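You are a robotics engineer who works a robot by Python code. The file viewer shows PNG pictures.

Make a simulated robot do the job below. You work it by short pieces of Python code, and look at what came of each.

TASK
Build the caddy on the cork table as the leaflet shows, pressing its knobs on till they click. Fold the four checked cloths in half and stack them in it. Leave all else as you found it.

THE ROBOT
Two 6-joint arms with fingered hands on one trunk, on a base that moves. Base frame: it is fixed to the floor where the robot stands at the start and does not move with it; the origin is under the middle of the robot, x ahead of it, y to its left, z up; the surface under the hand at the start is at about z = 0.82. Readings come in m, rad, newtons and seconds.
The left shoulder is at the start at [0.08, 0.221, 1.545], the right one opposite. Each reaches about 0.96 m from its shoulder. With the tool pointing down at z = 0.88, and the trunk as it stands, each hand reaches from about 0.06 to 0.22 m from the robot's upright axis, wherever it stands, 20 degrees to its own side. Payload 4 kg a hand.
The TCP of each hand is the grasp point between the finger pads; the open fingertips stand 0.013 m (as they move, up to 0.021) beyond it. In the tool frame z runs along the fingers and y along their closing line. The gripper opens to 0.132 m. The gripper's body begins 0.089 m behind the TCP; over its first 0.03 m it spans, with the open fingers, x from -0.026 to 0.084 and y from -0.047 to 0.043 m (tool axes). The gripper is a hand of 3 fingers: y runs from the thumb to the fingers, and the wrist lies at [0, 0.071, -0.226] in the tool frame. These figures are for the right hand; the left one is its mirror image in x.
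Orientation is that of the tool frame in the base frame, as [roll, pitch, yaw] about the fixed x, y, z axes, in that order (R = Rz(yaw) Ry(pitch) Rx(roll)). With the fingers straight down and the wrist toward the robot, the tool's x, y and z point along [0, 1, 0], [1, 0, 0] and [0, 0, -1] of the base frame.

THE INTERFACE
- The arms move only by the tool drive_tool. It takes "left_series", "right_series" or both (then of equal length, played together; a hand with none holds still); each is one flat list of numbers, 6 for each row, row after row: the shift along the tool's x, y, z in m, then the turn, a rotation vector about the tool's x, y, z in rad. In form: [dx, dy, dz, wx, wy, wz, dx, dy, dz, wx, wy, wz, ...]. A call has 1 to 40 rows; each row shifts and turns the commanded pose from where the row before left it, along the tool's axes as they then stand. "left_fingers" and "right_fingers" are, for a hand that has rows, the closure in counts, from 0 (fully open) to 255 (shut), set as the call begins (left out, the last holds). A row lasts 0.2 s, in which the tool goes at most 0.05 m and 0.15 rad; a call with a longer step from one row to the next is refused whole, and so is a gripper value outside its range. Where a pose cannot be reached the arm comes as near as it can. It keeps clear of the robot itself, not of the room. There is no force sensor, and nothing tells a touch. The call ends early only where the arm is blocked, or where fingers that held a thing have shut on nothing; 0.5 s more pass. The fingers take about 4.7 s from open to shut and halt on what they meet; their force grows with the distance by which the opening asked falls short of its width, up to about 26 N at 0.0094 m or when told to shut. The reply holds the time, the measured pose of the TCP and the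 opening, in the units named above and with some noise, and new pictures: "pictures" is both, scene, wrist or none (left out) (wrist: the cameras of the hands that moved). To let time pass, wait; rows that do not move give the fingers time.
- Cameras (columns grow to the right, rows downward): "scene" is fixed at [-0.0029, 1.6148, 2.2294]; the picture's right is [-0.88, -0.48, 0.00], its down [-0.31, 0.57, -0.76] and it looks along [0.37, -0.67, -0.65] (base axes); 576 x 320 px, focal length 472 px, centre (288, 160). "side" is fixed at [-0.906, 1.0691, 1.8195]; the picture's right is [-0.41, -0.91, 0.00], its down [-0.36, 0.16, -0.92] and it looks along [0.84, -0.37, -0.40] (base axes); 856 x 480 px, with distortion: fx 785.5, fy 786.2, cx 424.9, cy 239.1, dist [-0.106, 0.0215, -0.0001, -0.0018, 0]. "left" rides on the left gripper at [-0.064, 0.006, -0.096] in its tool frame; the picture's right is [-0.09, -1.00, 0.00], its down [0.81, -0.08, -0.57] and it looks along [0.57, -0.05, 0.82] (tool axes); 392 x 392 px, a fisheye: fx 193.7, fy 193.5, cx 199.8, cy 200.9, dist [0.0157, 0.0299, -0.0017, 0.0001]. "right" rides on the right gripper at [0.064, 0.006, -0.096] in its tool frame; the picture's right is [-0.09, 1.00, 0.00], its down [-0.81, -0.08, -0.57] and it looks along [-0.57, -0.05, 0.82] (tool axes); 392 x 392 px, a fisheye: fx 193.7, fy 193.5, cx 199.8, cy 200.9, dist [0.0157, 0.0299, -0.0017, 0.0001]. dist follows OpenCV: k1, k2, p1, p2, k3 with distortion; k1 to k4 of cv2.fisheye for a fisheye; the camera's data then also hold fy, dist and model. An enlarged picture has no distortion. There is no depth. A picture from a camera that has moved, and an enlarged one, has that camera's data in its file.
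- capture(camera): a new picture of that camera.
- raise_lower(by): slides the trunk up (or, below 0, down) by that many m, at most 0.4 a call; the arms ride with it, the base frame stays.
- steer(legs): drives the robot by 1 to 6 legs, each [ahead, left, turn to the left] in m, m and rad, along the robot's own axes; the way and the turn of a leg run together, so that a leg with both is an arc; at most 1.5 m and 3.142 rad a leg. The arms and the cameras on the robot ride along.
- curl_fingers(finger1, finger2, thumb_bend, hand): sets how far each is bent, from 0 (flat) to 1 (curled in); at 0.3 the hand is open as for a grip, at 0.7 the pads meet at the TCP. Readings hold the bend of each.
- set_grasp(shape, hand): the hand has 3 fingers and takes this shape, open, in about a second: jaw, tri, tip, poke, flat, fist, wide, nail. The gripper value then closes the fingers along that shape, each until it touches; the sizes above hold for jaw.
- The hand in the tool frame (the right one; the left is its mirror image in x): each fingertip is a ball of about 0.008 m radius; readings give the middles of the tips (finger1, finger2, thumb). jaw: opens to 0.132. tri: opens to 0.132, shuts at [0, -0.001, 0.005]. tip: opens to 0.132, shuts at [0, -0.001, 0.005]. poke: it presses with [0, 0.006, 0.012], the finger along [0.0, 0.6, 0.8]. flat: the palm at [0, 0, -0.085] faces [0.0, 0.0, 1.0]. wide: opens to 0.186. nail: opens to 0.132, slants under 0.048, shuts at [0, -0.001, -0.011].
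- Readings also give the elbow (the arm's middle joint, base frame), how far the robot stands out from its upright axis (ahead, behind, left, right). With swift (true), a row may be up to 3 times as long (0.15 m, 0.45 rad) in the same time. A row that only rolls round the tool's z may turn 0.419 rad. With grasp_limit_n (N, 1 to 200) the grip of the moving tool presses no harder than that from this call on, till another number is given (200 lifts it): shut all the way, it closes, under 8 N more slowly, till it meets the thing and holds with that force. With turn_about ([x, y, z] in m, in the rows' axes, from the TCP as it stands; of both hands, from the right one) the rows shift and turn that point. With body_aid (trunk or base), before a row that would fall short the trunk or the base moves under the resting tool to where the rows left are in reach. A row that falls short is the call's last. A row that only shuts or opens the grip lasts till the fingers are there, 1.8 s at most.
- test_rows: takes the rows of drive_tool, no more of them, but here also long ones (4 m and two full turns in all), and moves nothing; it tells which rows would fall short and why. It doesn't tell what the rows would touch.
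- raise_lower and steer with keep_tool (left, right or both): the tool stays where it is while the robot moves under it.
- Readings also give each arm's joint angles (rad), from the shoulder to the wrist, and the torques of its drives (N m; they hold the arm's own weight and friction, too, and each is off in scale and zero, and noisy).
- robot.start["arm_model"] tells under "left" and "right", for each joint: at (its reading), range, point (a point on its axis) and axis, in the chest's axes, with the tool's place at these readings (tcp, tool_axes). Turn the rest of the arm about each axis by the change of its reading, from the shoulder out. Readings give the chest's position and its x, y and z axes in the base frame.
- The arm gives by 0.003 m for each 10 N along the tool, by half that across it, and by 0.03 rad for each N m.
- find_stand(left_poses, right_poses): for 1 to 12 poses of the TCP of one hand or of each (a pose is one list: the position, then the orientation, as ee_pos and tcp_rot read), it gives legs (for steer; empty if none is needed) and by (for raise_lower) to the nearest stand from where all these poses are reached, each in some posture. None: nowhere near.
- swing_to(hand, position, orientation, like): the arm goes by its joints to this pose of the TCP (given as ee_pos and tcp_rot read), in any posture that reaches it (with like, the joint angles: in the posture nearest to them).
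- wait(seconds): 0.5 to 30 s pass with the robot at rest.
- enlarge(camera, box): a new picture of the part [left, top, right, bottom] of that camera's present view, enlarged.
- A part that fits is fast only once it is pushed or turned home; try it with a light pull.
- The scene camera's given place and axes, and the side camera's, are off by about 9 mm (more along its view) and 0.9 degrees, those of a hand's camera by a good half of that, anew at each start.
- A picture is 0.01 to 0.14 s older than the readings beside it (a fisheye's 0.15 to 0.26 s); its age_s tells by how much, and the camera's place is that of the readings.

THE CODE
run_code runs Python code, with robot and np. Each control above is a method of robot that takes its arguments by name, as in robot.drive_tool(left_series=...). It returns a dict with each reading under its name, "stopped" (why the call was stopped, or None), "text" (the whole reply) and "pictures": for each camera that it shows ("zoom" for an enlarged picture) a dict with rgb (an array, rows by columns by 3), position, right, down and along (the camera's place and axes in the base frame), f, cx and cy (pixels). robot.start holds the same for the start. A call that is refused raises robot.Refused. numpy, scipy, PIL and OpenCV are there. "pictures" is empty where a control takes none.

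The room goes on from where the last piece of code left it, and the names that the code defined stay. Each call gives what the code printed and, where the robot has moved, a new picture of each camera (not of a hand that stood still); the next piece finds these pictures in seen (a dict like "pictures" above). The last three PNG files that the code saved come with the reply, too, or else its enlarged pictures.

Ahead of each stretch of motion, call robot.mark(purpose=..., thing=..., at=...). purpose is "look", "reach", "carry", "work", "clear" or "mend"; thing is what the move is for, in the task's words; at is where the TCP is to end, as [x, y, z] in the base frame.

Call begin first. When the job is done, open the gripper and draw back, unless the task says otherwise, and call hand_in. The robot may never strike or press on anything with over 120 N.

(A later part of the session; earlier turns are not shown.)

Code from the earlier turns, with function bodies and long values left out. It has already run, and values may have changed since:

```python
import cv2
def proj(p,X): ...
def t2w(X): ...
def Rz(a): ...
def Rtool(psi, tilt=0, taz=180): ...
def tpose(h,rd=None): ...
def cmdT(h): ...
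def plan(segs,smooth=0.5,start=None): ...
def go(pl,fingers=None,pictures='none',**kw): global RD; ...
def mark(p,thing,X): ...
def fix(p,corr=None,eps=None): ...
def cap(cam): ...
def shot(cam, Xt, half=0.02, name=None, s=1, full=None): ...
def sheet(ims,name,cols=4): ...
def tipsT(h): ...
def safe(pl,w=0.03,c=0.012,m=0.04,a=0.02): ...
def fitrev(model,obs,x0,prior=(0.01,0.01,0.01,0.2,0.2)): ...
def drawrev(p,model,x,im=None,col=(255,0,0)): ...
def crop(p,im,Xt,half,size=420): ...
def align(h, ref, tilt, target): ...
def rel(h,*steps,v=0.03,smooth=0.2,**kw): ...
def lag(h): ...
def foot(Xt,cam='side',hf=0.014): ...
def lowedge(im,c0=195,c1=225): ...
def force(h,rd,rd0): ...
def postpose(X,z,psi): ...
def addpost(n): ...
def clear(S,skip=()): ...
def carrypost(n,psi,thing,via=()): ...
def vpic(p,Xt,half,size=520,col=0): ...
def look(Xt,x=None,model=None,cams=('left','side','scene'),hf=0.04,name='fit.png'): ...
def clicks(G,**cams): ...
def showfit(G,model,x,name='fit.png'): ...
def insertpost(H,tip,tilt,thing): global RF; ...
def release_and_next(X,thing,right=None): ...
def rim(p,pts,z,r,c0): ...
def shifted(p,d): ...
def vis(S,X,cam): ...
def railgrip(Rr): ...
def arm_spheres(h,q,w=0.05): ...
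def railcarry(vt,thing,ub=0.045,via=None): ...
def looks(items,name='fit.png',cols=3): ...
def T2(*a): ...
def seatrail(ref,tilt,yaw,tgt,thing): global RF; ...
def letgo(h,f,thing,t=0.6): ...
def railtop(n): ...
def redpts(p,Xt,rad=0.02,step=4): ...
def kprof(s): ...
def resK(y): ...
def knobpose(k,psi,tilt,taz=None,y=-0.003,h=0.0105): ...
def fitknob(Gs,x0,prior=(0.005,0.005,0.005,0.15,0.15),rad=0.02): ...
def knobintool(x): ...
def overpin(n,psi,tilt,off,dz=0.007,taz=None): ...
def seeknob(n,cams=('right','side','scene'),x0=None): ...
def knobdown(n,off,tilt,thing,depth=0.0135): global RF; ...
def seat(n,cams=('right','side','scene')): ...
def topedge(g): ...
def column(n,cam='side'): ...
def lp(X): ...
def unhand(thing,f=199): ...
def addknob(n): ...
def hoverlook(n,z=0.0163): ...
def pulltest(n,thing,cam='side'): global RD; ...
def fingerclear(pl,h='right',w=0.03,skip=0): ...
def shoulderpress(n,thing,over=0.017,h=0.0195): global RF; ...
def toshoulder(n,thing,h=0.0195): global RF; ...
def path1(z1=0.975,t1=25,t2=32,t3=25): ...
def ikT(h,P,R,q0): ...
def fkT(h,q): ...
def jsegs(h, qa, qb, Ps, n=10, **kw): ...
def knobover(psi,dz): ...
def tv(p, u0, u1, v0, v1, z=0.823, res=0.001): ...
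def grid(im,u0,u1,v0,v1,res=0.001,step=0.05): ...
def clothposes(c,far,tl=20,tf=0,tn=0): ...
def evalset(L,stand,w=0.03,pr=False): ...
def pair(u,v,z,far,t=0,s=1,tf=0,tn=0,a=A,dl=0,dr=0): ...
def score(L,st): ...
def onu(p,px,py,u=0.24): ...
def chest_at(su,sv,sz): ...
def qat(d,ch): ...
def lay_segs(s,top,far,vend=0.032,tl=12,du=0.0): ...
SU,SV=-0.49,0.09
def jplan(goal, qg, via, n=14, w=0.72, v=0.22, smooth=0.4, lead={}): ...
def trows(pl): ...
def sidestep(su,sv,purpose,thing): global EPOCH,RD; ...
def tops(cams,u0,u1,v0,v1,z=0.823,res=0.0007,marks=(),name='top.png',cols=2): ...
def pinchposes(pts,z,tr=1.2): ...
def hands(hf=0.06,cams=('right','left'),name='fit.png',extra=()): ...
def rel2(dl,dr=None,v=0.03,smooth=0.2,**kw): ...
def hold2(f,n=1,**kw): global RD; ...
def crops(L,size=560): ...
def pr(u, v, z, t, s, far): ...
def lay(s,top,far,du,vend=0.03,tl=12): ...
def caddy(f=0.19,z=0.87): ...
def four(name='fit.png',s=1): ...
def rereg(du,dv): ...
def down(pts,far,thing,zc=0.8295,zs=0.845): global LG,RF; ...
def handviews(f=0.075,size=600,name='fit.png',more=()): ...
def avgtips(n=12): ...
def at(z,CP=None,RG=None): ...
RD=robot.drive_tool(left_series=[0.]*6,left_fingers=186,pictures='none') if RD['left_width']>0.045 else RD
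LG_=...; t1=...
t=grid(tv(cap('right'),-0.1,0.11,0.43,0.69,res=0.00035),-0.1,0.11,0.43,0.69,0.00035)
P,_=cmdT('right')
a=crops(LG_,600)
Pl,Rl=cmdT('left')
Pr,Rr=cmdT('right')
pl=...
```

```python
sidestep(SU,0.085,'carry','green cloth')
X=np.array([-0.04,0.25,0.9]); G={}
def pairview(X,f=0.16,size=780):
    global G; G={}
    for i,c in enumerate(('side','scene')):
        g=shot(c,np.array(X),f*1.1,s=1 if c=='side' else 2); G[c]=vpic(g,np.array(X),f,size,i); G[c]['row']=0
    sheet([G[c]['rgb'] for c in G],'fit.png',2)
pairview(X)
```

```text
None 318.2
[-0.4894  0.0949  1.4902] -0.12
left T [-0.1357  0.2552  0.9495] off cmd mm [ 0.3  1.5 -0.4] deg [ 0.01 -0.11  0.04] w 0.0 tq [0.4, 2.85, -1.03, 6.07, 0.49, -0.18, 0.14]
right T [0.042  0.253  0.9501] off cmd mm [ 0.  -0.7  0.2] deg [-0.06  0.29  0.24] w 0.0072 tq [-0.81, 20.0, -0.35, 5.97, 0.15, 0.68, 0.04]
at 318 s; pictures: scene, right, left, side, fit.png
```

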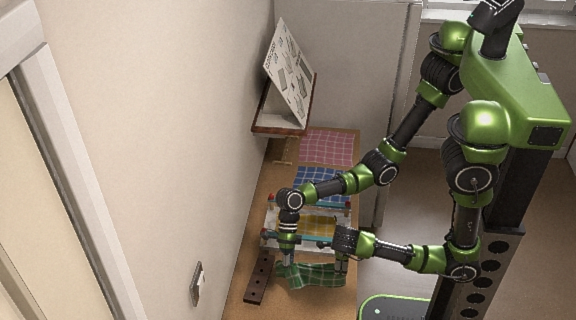

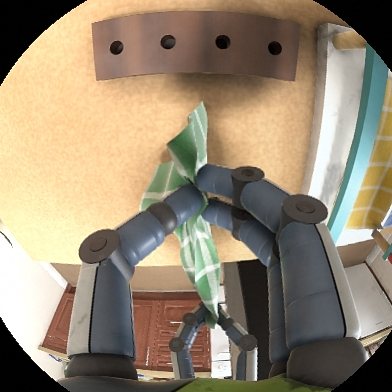

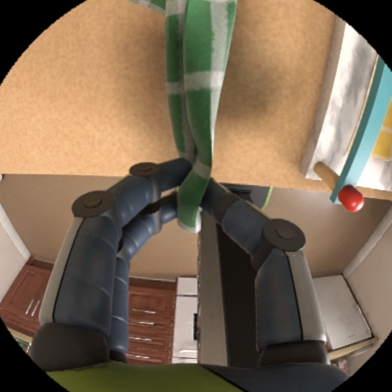

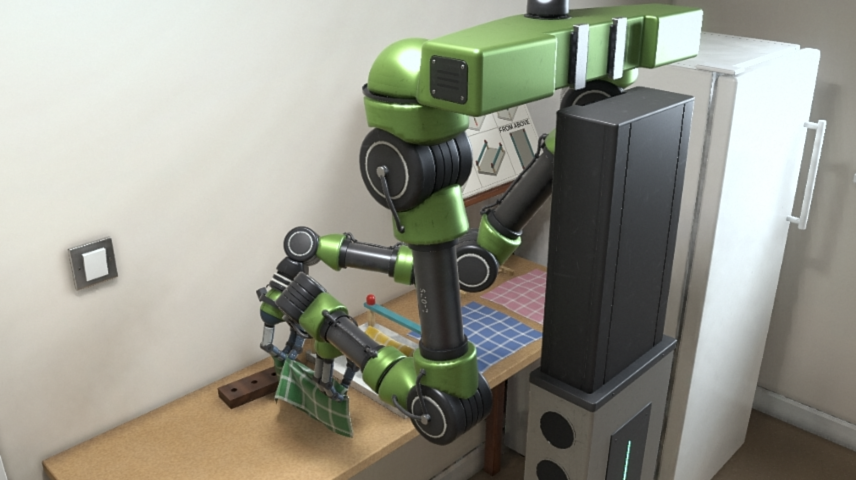

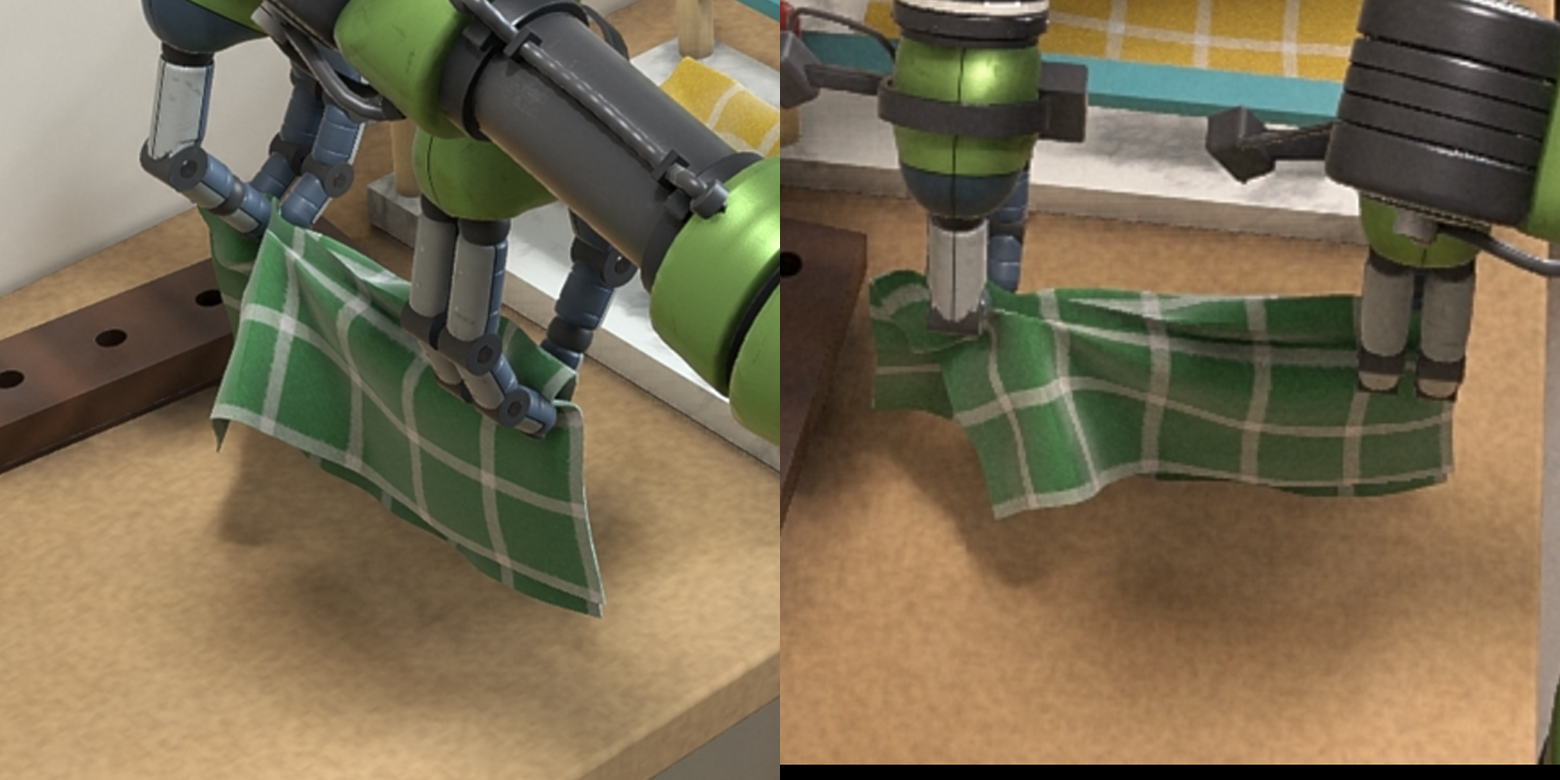

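```python
def tipcheck(f=0.05):
    global G; G={}; ims=[]
    for j,h in enumerate(('right','left')):
        X=tpose(h)[0]
        for i,c in enumerate(('side','scene')):
            g=shot(c,X,f*1.1,s=1 if c=='side' else 2); q=vpic(g,X,f,440,0); im=q['rgb'].copy()
            for t in tipsT(h):
                u,v=proj(fix(q),t2w(t))[0]; cv2.circle(im,(int(round(u)),int(round(v))),int(0.008/f*220),(255,0,0),1)
            ims.append(im)
    sheet(ims,'fit.png',4)
tipcheck()
ims=[]
for c in('right','left'):
    im=grid(tv(cap(c),-0.2,0.2,0.04,0.36,0.8436,0.0005),-0.2,0.2,0.04,0.36,0.0005)
    for m in[(0.167,0.105),(-0.167,0.105)]: cv2.drawMarker(im,(int((0.36-m[1])/0.0005),int((0.2-m[0])/0.0005)),(255,0,0),cv2.MARKER_CROSS,20,1)
    ims.append(im)
sheet(ims,'top.png',2)
```

```text
at 318 s; pictures: fit.png, top.png
```

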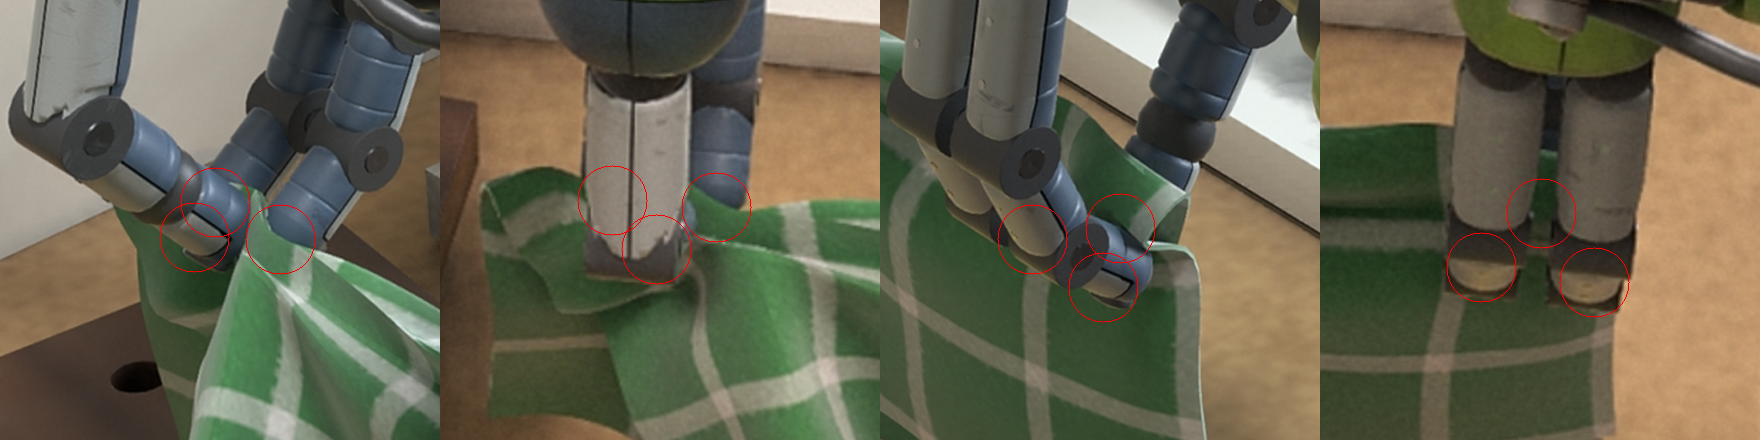

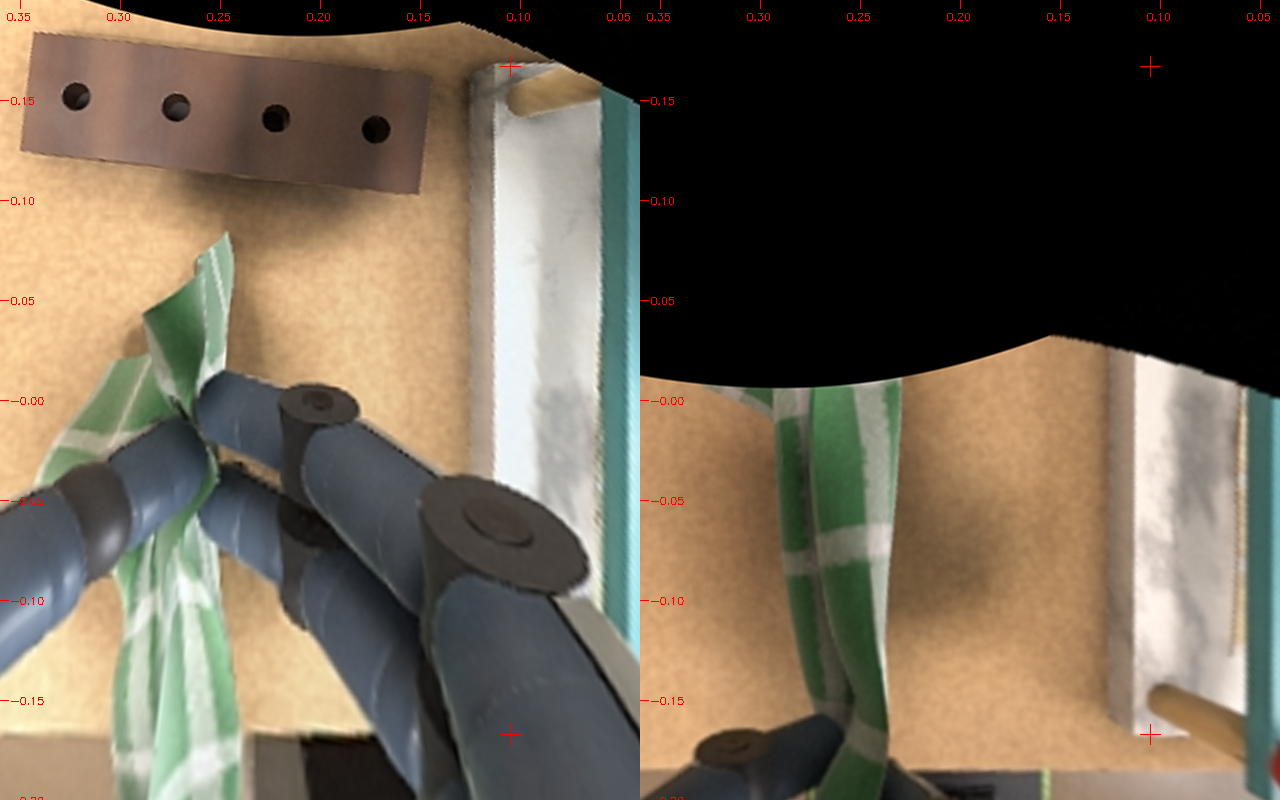

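```python
rereg(0.0,0.008)
def pr(u,v,z,t,s,far,a=None):
    a=a or abs(cmdT('left')[0][0]-cmdT('right')[0][0])/2; d=pair(u,v,z,far,t,s,a=a)
    return {h:(d[h][0]-lag(h)*[1,1,0],d[h][1]) for h in d}
aG=0.094
pl=plan([dict(pr(-0.007,0.17,0.957,0,1,'right',aG),v=0.09),dict(pr(-0.007,0.09,0.955,0,1,'right',aG),v=0.09),dict(pr(-0.007,0.04,0.933,3,1,'right',aG),v=0.065),dict(pr(-0.007,0.0,0.903,5,1,'right',aG),v=0.05)],0.4)
fc=min(fingerclear(pl,'left',0.01),fingerclear(pl,'right',0.01))
if fc>0.005 and safe(pl,0.008):
    mark('carry','green cloth',np.array([0.087,-0.022,0.878])); go(pl); four()
```

```text
fingers to caddy (0.018, 'postH3', 13)
fingers to caddy (0.024, 'railL', 14)
left rows 21 margin (0.2, 'j', 6, 0) clear (0.071, 'postH3', 18, 21) err 0 dq 0.05 end [-0.6  -0.    1.7   0.66 -1.26  2.11]
right rows 21 margin (0.47, 'j', 6, 14) clear (0.064, 'wall', 22, 7) err 0 dq 0.03 end [-0.17  0.35  1.27  0.6  -1.52  1.74]
between arms (0.037, 20, 49, 17)
left T [-0.0995 -0.0011  0.9027] off cmd mm [ 1.8  0.4 -0.3] deg [ 0.33 -0.4   0.4 ] w 0.0 tq [-1.94, 6.41, -0.5, 5.94, 1.5, -0.59, 0.48]
right T [ 0.0863 -0.001   0.9026] off cmd mm [-0.7 -1.7 -0.4] deg [0.09 0.69 0.2 ] w 0.0048 tq [-0.11, 20.3, -0.24, 6.71, 0.02, 1.56, -0.39]
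at 324 s; pictures: scene, right, left, side, fit.png
```

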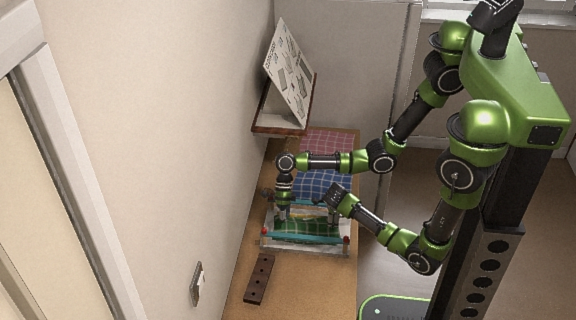

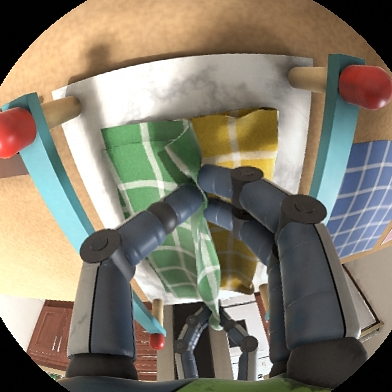

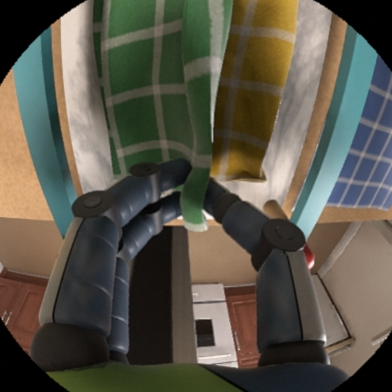

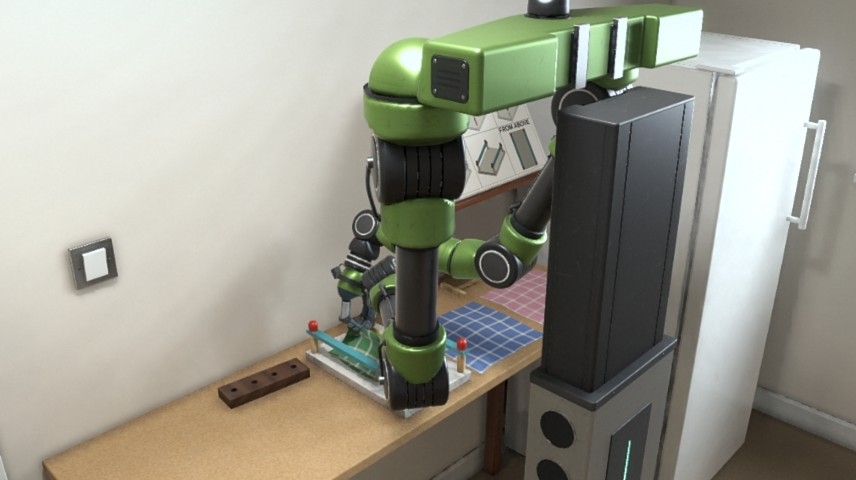

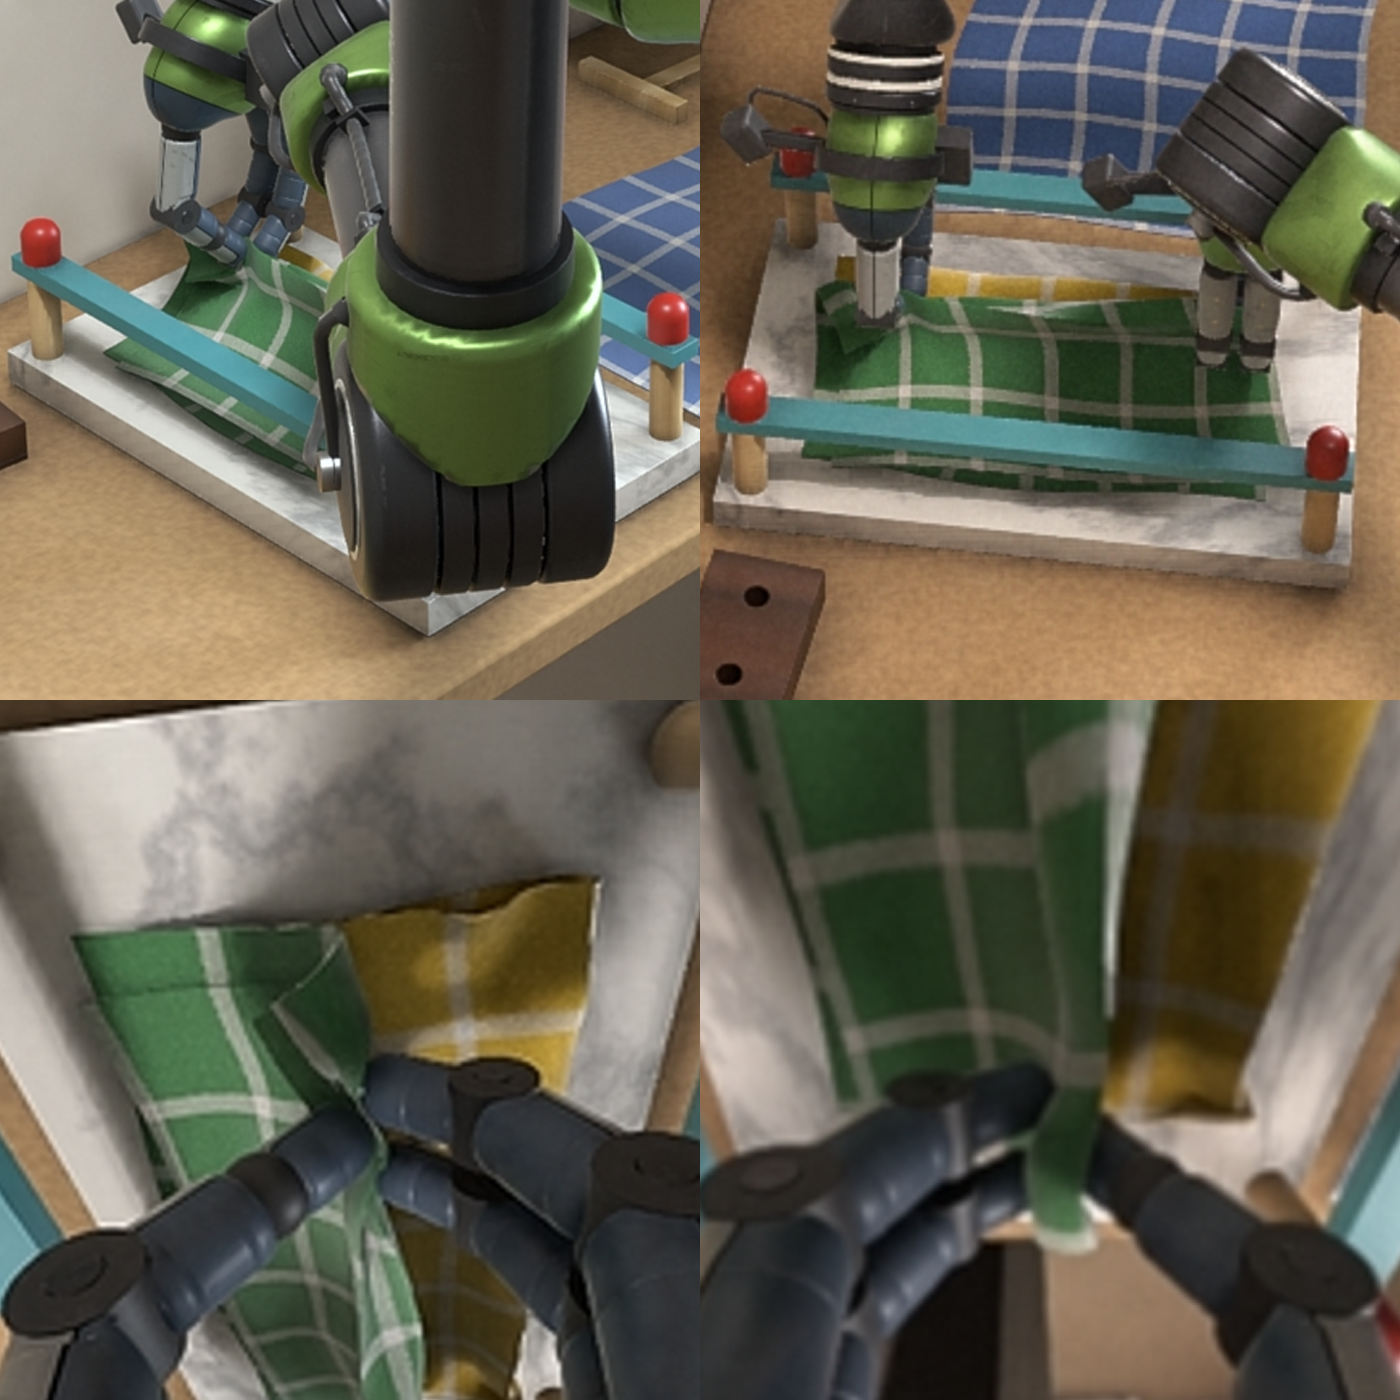

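```python
aG=0.0925
pl=plan([dict(pr(-0.006,-0.018,0.889,5,1,'right',aG),v=0.04),dict(pr(-0.006,-0.026,0.876,6,1,'right',aG),v=0.03)],0.3)
fc=min(fingerclear(pl,'left',0.024),fingerclear(pl,'right',0.024))
if fc>0.003 and safe(pl,0.008):
    mark('carry','green cloth',pl['right'][-1][0]); go(pl); a=crops((('right',[0.09,-0.01,0.86],0.1),('left',[-0.09,-0.01,0.86],0.1)),600)
    mark('clear','green cloth',cmdT('right')[0]); hold2(212)
    sheet(a+crops((('right',[0.09,-0.01,0.86],0.1),('left',[-0.09,-0.01,0.86],0.1),('side',[0.08,0,0.87],0.1),('scene',[0,0,0.87],0.17)),600),'fit.png',2)
```

```text
fingers to caddy (0.003, 'railR', 7)
fingers to caddy (0.008, 'railR', 7)
at 324 s; pictures: none, as the robot has not moved
```

```python
pl=plan([dict(pr(-0.006,-0.018,0.889,7,1,'right',aG),v=0.04),dict(pr(-0.006,-0.026,0.876,9,1,'right',aG),v=0.03)],0.3)
fc=min(fingerclear(pl,'left',0.024),fingerclear(pl,'right',0.024))
if fc>0.003 and safe(pl,0.008):
    mark('carry','green cloth',pl['right'][-1][0]); go(pl); a=crops((('right',[0.09,-0.01,0.86],0.1),('left',[-0.09,-0.01,0.86],0.1)),600)
    mark('clear','green cloth',cmdT('right')[0]); hold2(212)
    sheet(a+crops((('right',[0.09,-0.01,0.86],0.1),('left',[-0.09,-0.01,0.86],0.1),('side',[0.08,0,0.87],0.1),('scene',[0,0,0.87],0.17)),600),'fit.png',2)
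```

```text
fingers to caddy (0.006, 'railR', 7)
fingers to caddy (0.01, 'railR', 7)
left rows 7 margin (0.75, 'j', 6, 0) clear (0.053, 'postH4', 19, 7) err 0 dq 0.02 end [-0.62  0.01  1.59  0.74 -1.13  2.03]
right rows 7 margin (0.49, 'j', 6, 0) clear (0.06, 'postH1', 22, 7) err 0 dq 0.01 end [-0.16  0.36  1.2   0.54 -1.48  1.7 ]
between arms (0.038, 20, 49, 0)
left T [-0.0982 -0.0263  0.8759] off cmd mm [ 2.1  0.1 -0.1] deg [ 0.31 -0.4   0.12] w 0.0 tq [-1.25, 6.5, -0.74, 5.66, 1.28, -0.57, 0.47]
right T [ 0.0871 -0.0269  0.8757] off cmd mm [-0.  -2.6 -0.3] deg [-0.09  0.29  0.08] w 0.005 tq [-1.01, 19.12, -0.29, 7.05, 0.01, 1.35, -0.28]
left T [-0.0996 -0.0257  0.8752] off cmd mm [ 0.7  0.7 -0.8] deg [ 0.2  -0.17  0.06] w 0.0214 tq [0.05, 9.43, -0.45, 6.52, 0.63, 0.28, 0.15]
right T [ 0.0878 -0.0244  0.8764] off cmd mm [ 0.7 -0.2  0.4] deg [-0.09  0.11  0.14] w 0.0224 tq [-1.56, 16.69, -0.37, 5.78, 0.19, 0.38, 0.14]
[[-0.0115, 0.0185, 0.0054], [0.0116, 0.0195, 0.0042], [0.0002, -0.0204, 0.0038]] [[0.0121, 0.0193, 0.0044], [-0.0116, 0.0191, 0.0051], [0.0, -0.0202, 0.0049]] 327.9
at 328 s; pictures: scene, right, left, side, fit.png
```

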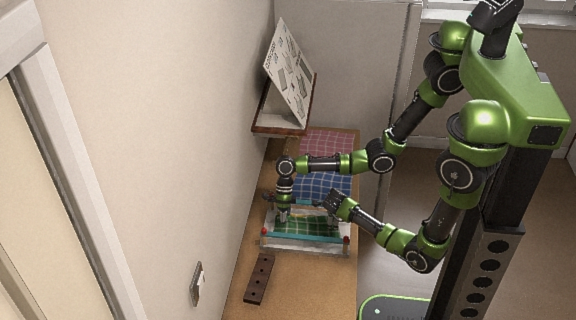

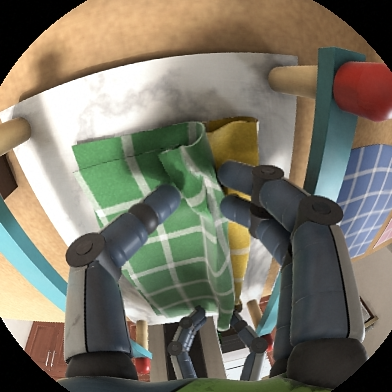

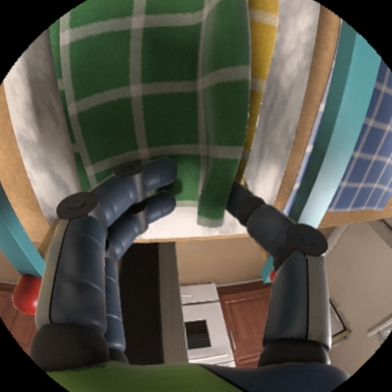

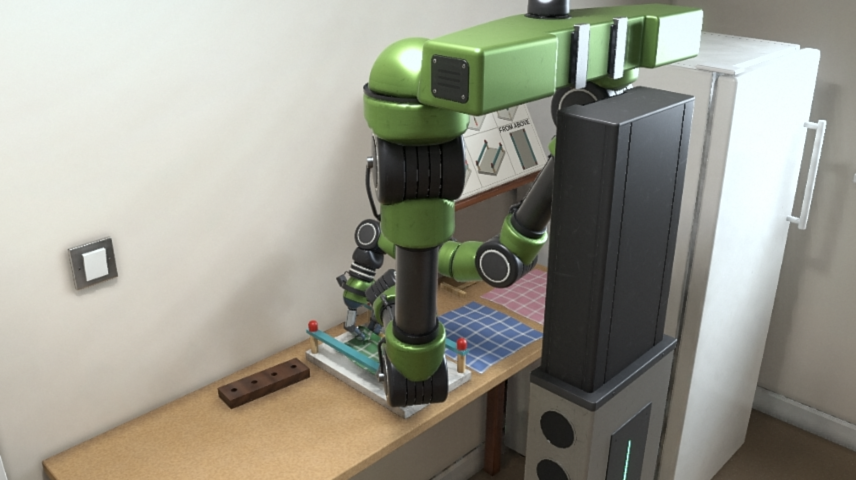

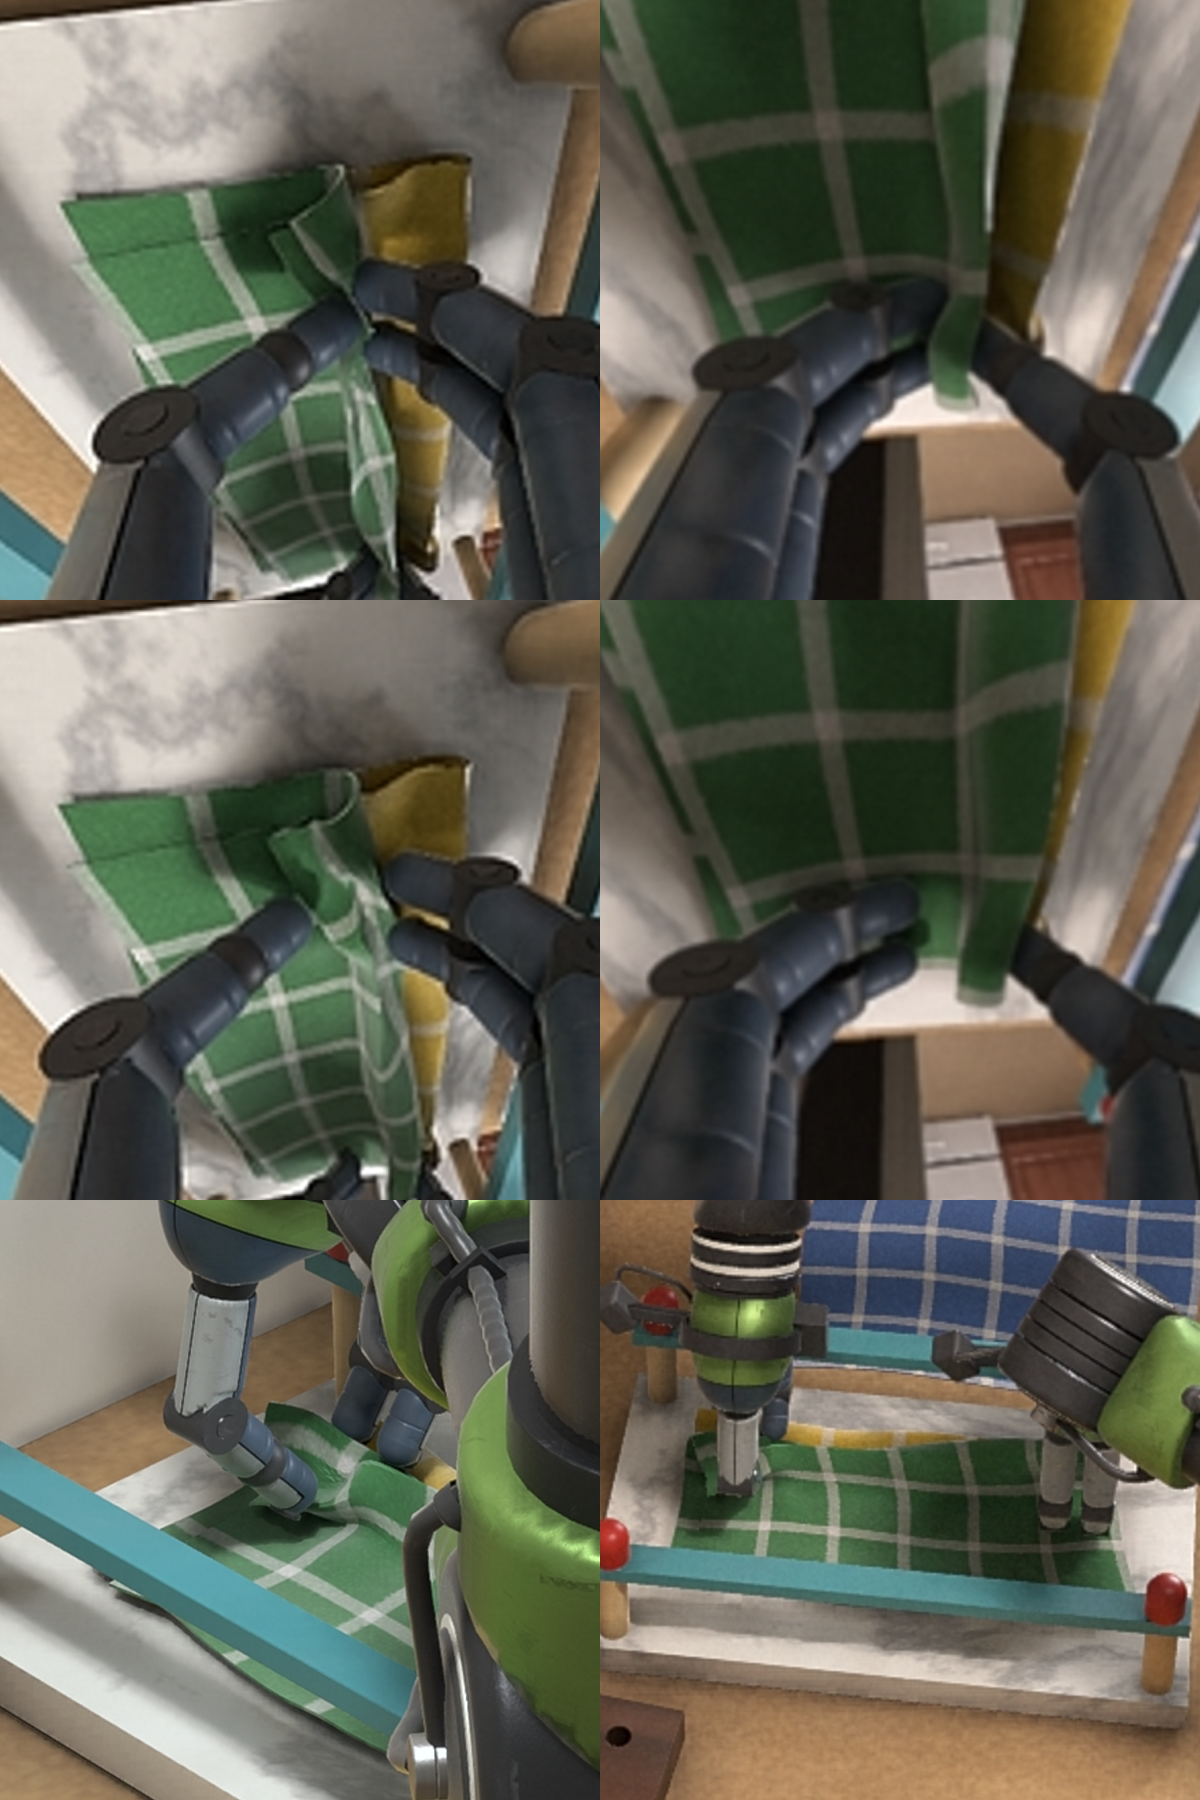

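```python
pl=plan([dict(pr(-0.004,-0.036,0.895,11,1,'right',0.095),v=0.04),dict(pr(-0.004,-0.04,0.91,11,1,'right',0.095),v=0.05),dict(pr(-0.004,-0.01,0.94,8,1,'right',0.095),v=0.08)],0.3)
fc=min(fingerclear(pl,'left',0.024),fingerclear(pl,'right',0.024))
if fc>0.002 and safe(pl,0.022):
    mark('clear','green cloth',pl['right'][-1][0]); go(pl)
    four(); tops(('right','left','scene'),-0.19,0.19,-0.13,0.13,z=0.852,res=0.0005,cols=3)
```

```text
fingers to caddy (0.005, 'railR', 3)
fingers to caddy (0.006, 'railR', 3)
left rows 9 margin (0.7, 'j', 6, 9) clear (0.053, 'postH4', 19, 0) err 0 dq 0.05 end [-0.59 -0.    1.79  0.69 -1.31  2.15]
right rows 9 margin (0.39, 'j', 6, 8) clear (0.06, 'postH1', 22, 0) err 0 dq 0.03 end [-0.18  0.36  1.37  0.55 -1.62  1.81]
between arms (0.023, 20, 50, 8)
left T [-0.0997 -0.0104  0.9393] off cmd mm [-0.   0.4 -0.7] deg [0.12 0.11 0.12] w 0.0214 tq [0.88, 8.78, -0.82, 6.98, 0.5, 0.27, 0.16]
right T [ 0.0914 -0.0099  0.9395] off cmd mm [ 1.1 -0.1 -0.5] deg [0.  0.4 0.2] w 0.0224 tq [-0.64, 17.3, -0.33, 5.49, 0.32, 0.25, 0.11]
at 330 s; pictures: scene, right, left, side, fit.png, top.png
```

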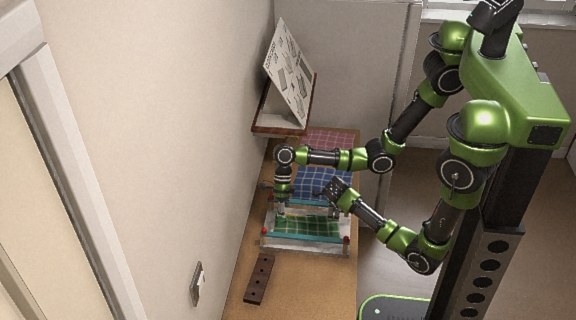

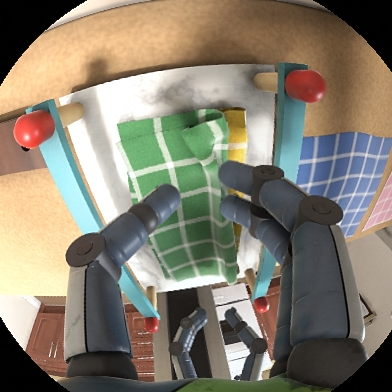

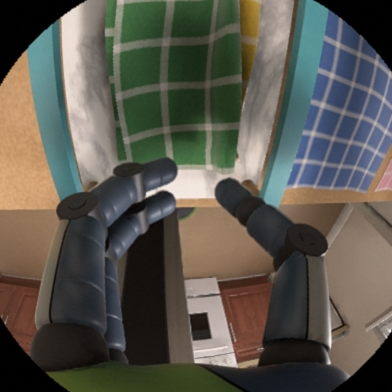

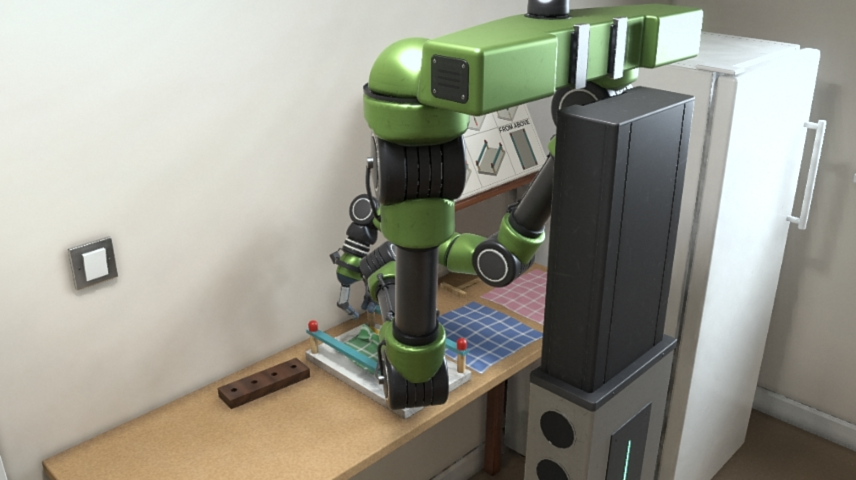

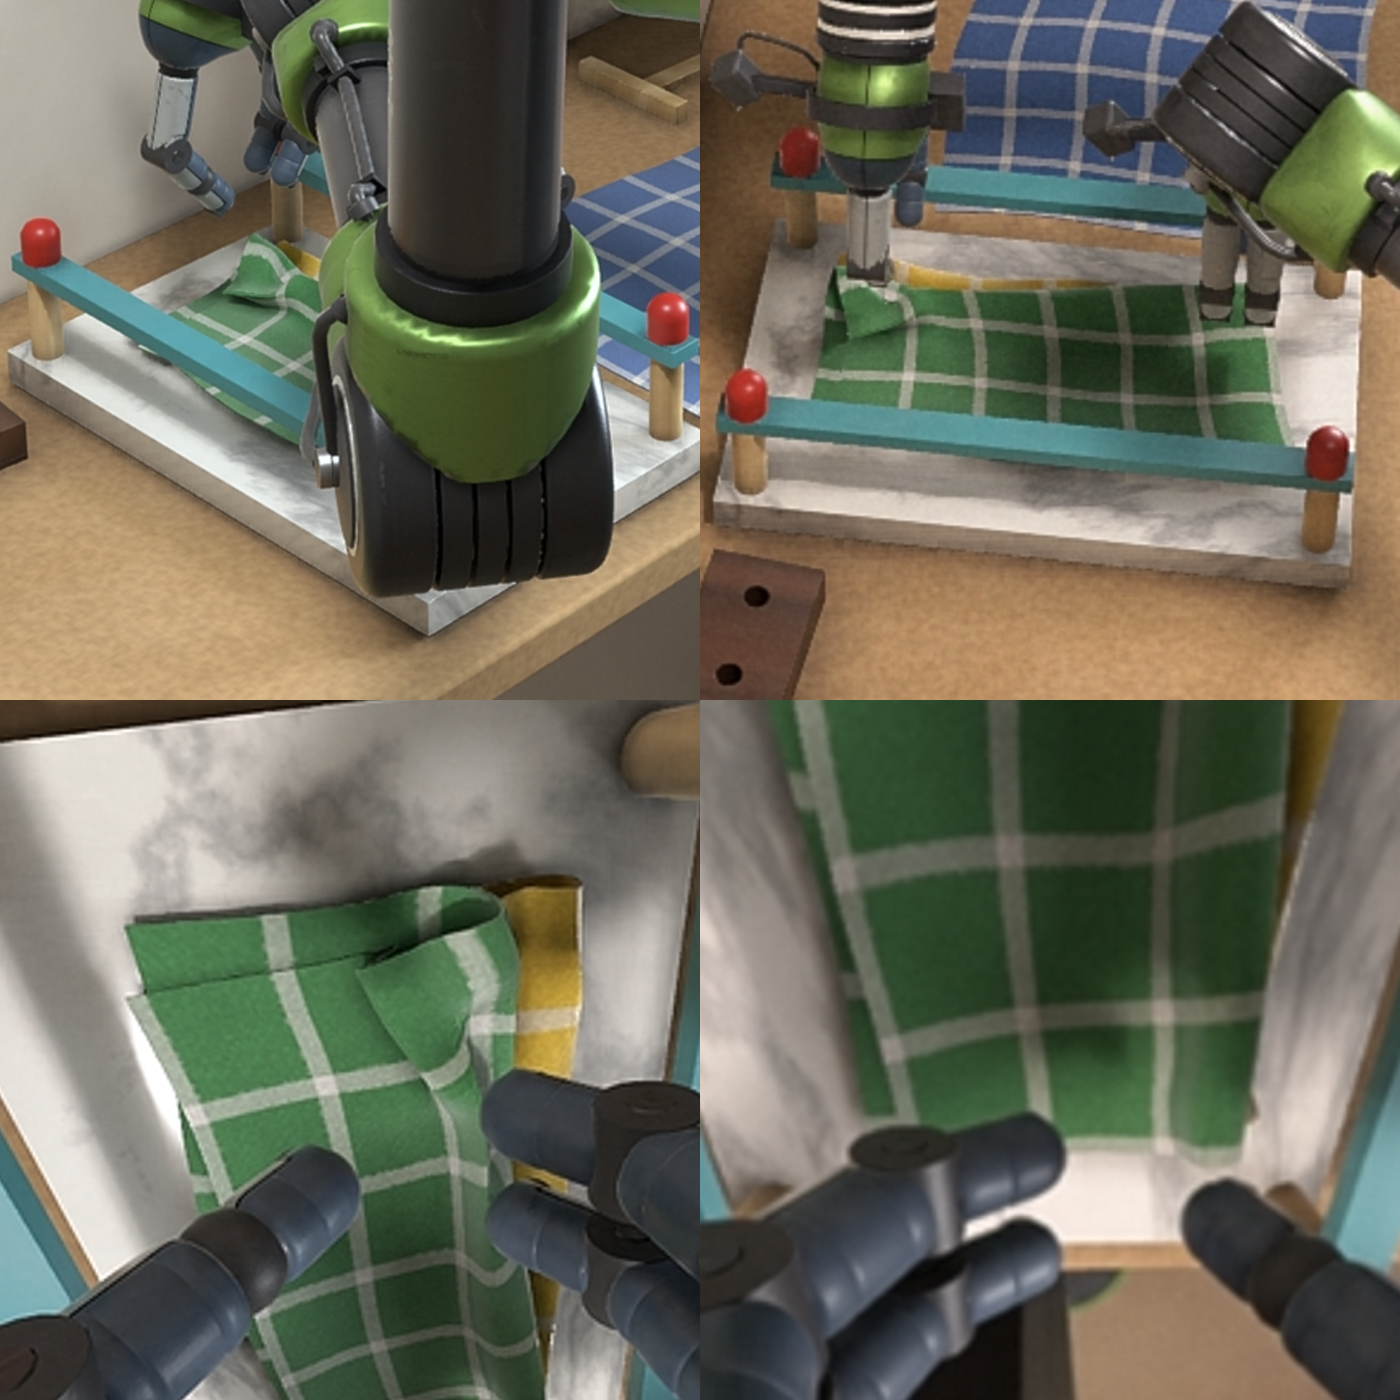

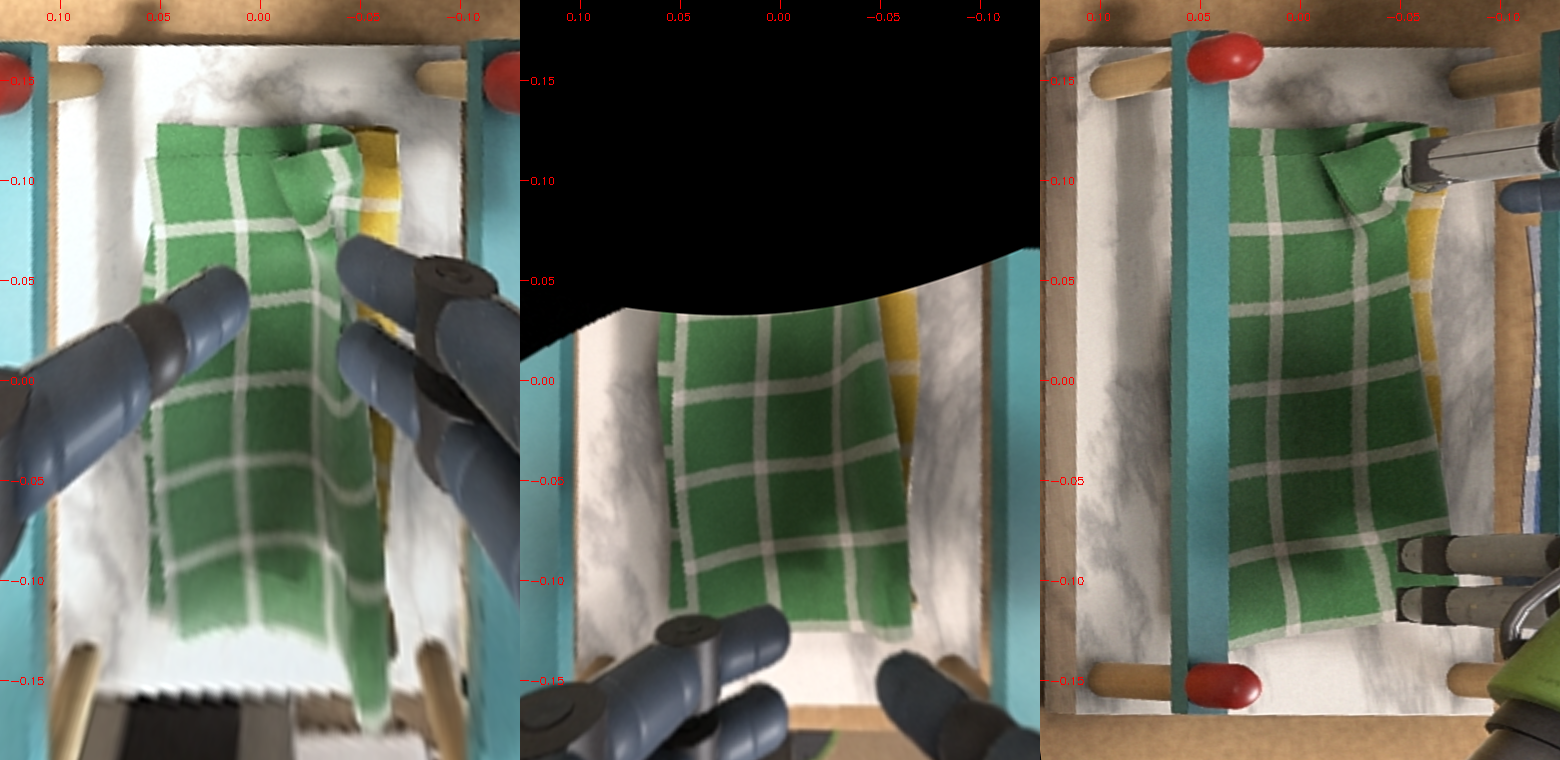

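```python
def multi(X,f,cams,size=560,name='fit.png'):
    global G; G={}; X=np.array(X,float)
    for c in cams:
        g=shot(c,X,f*1.1,s=1 if c=='side' else 2)
        if g is not None: G[c]=vpic(g,X,f,size,len(G)); G[c]['row']=0
    sheet([G[c]['rgb'] for c in G],name,len(G)); return G
GN=multi([-0.115,-0.05,0.865],0.05,('right','left','scene'),name='near.png')
GF=multi([0.1,-0.03,0.862],0.05,('right','side','scene'))
```

```text
at 330 s; pictures: near.png, fit.png
```

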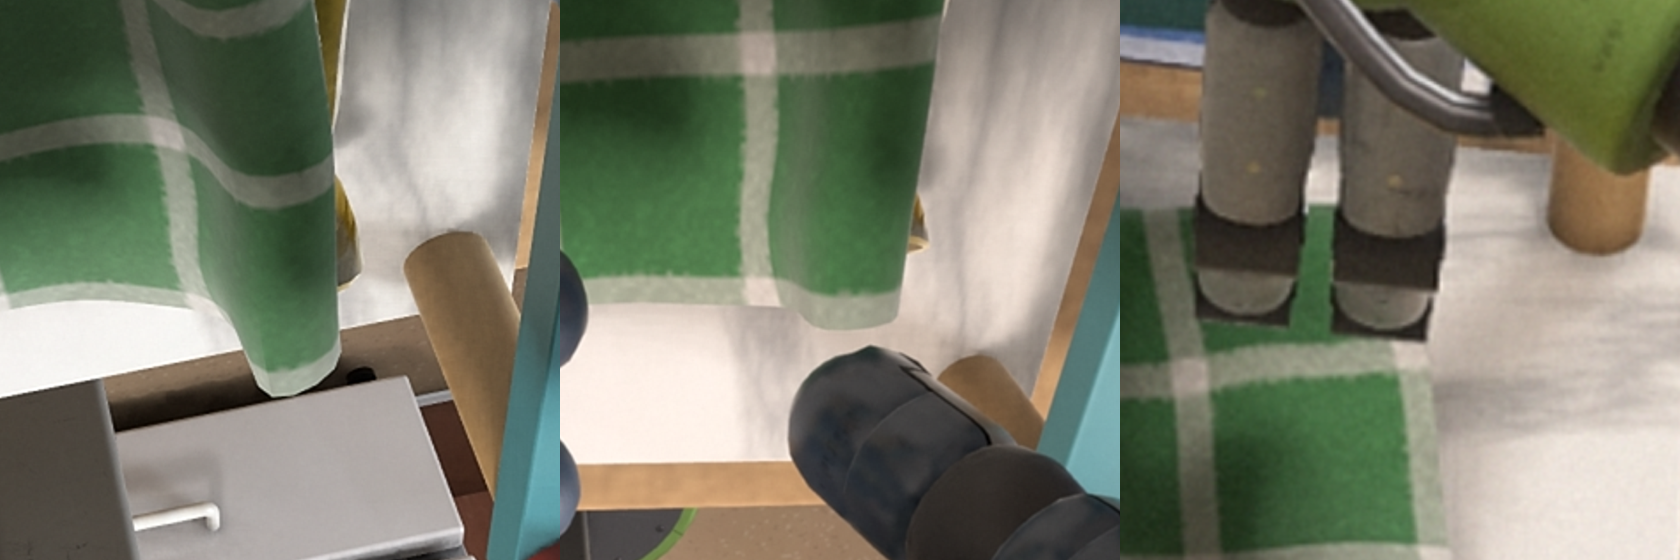

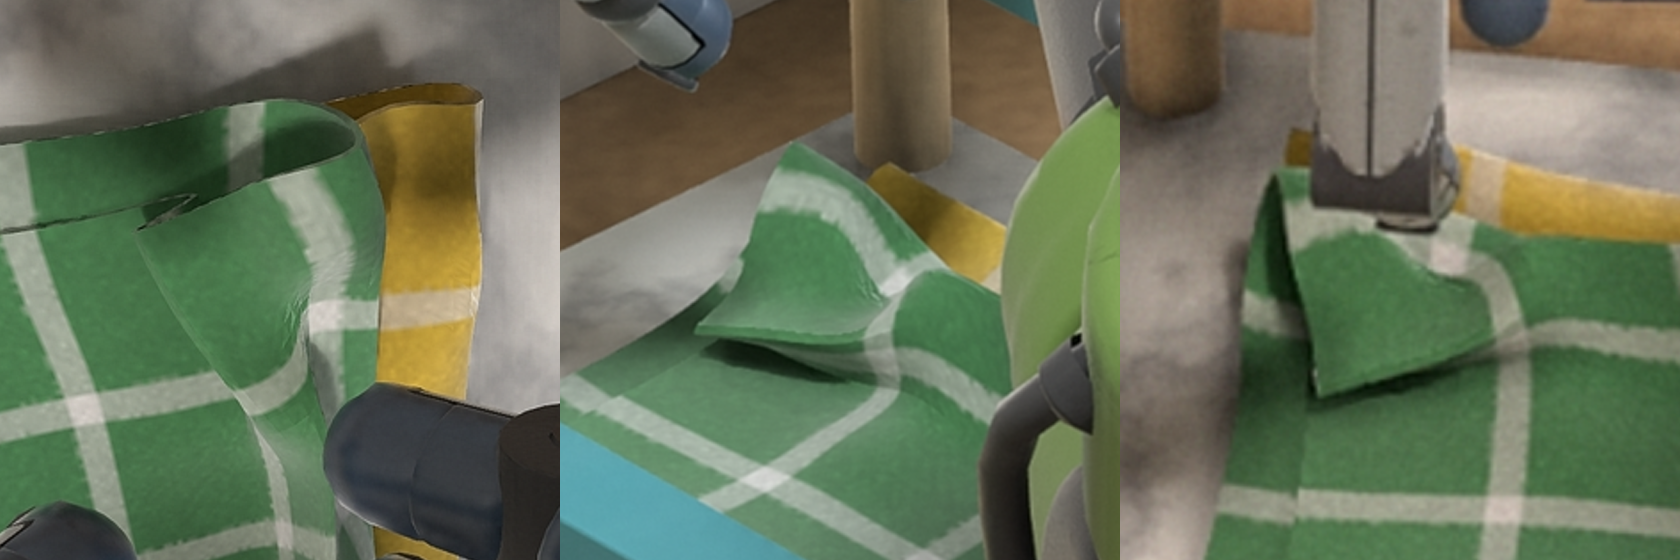

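```python
G=GF
print('crease tip',T2(('right',138,230),('side',697,330),('scene',1318,392)))
print('crease mid',T2(('right',240,398),('side',865,345),('scene',1495,340)))
print('stripe at edge',T2(('right',285,178),('side',770,190)))
print('cross top',T2(('right',325,315),('side',905,280),('scene',1450,255)))
print('cross flat',T2(('right',83,410),('side',760,478),('scene',1508,508)))
print('top corner',T2(('right',20,228),('side',585,397)))
G=GN
print('near fold top',T2(('right',278,396),('left',830,329)))
print('near stripe2',T2(('right',185,302),('left',762,302)))
print('near cross',T2(('right',165,130),('left',757,52),('scene',1190,375)))
print('yellow kink',T2(('right',358,275),('left',927,245)))
```

```text
crease tip (array([ 0.1112, -0.0061,  0.8573]), [0.0005, 0.0002, 0.0004])
crease mid (array([ 0.0804, -0.0193,  0.8617]), [0.0021, 0.0008, 0.0014])
stripe at edge (array([ 0.1191, -0.0305,  0.8724]), [0.0003, 0.0003])
cross top (array([ 0.0921, -0.0381,  0.8614]), [0.0001, 0.0005, 0.0003])
cross flat (array([0.0758, 0.0101, 0.8493]), [0.0004, 0.0007, 0.0004])
top corner (array([0.1138, 0.0156, 0.8521]), [0.0021, 0.0021])
near fold top (array([-0.1138, -0.0432,  0.8861]), [0.0003, 0.0003])
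near stripe2 (array([-0.1201, -0.0348,  0.8631]), [0.0018, 0.0018])
near cross (array([-0.0793, -0.0324,  0.8553]), [0.0005, 0.0003, 0.0007])
yellow kink (array([-0.1045, -0.0614,  0.8733]), [0.0, 0.0])
at 330 s; pictures: none, as the robot has not moved
```

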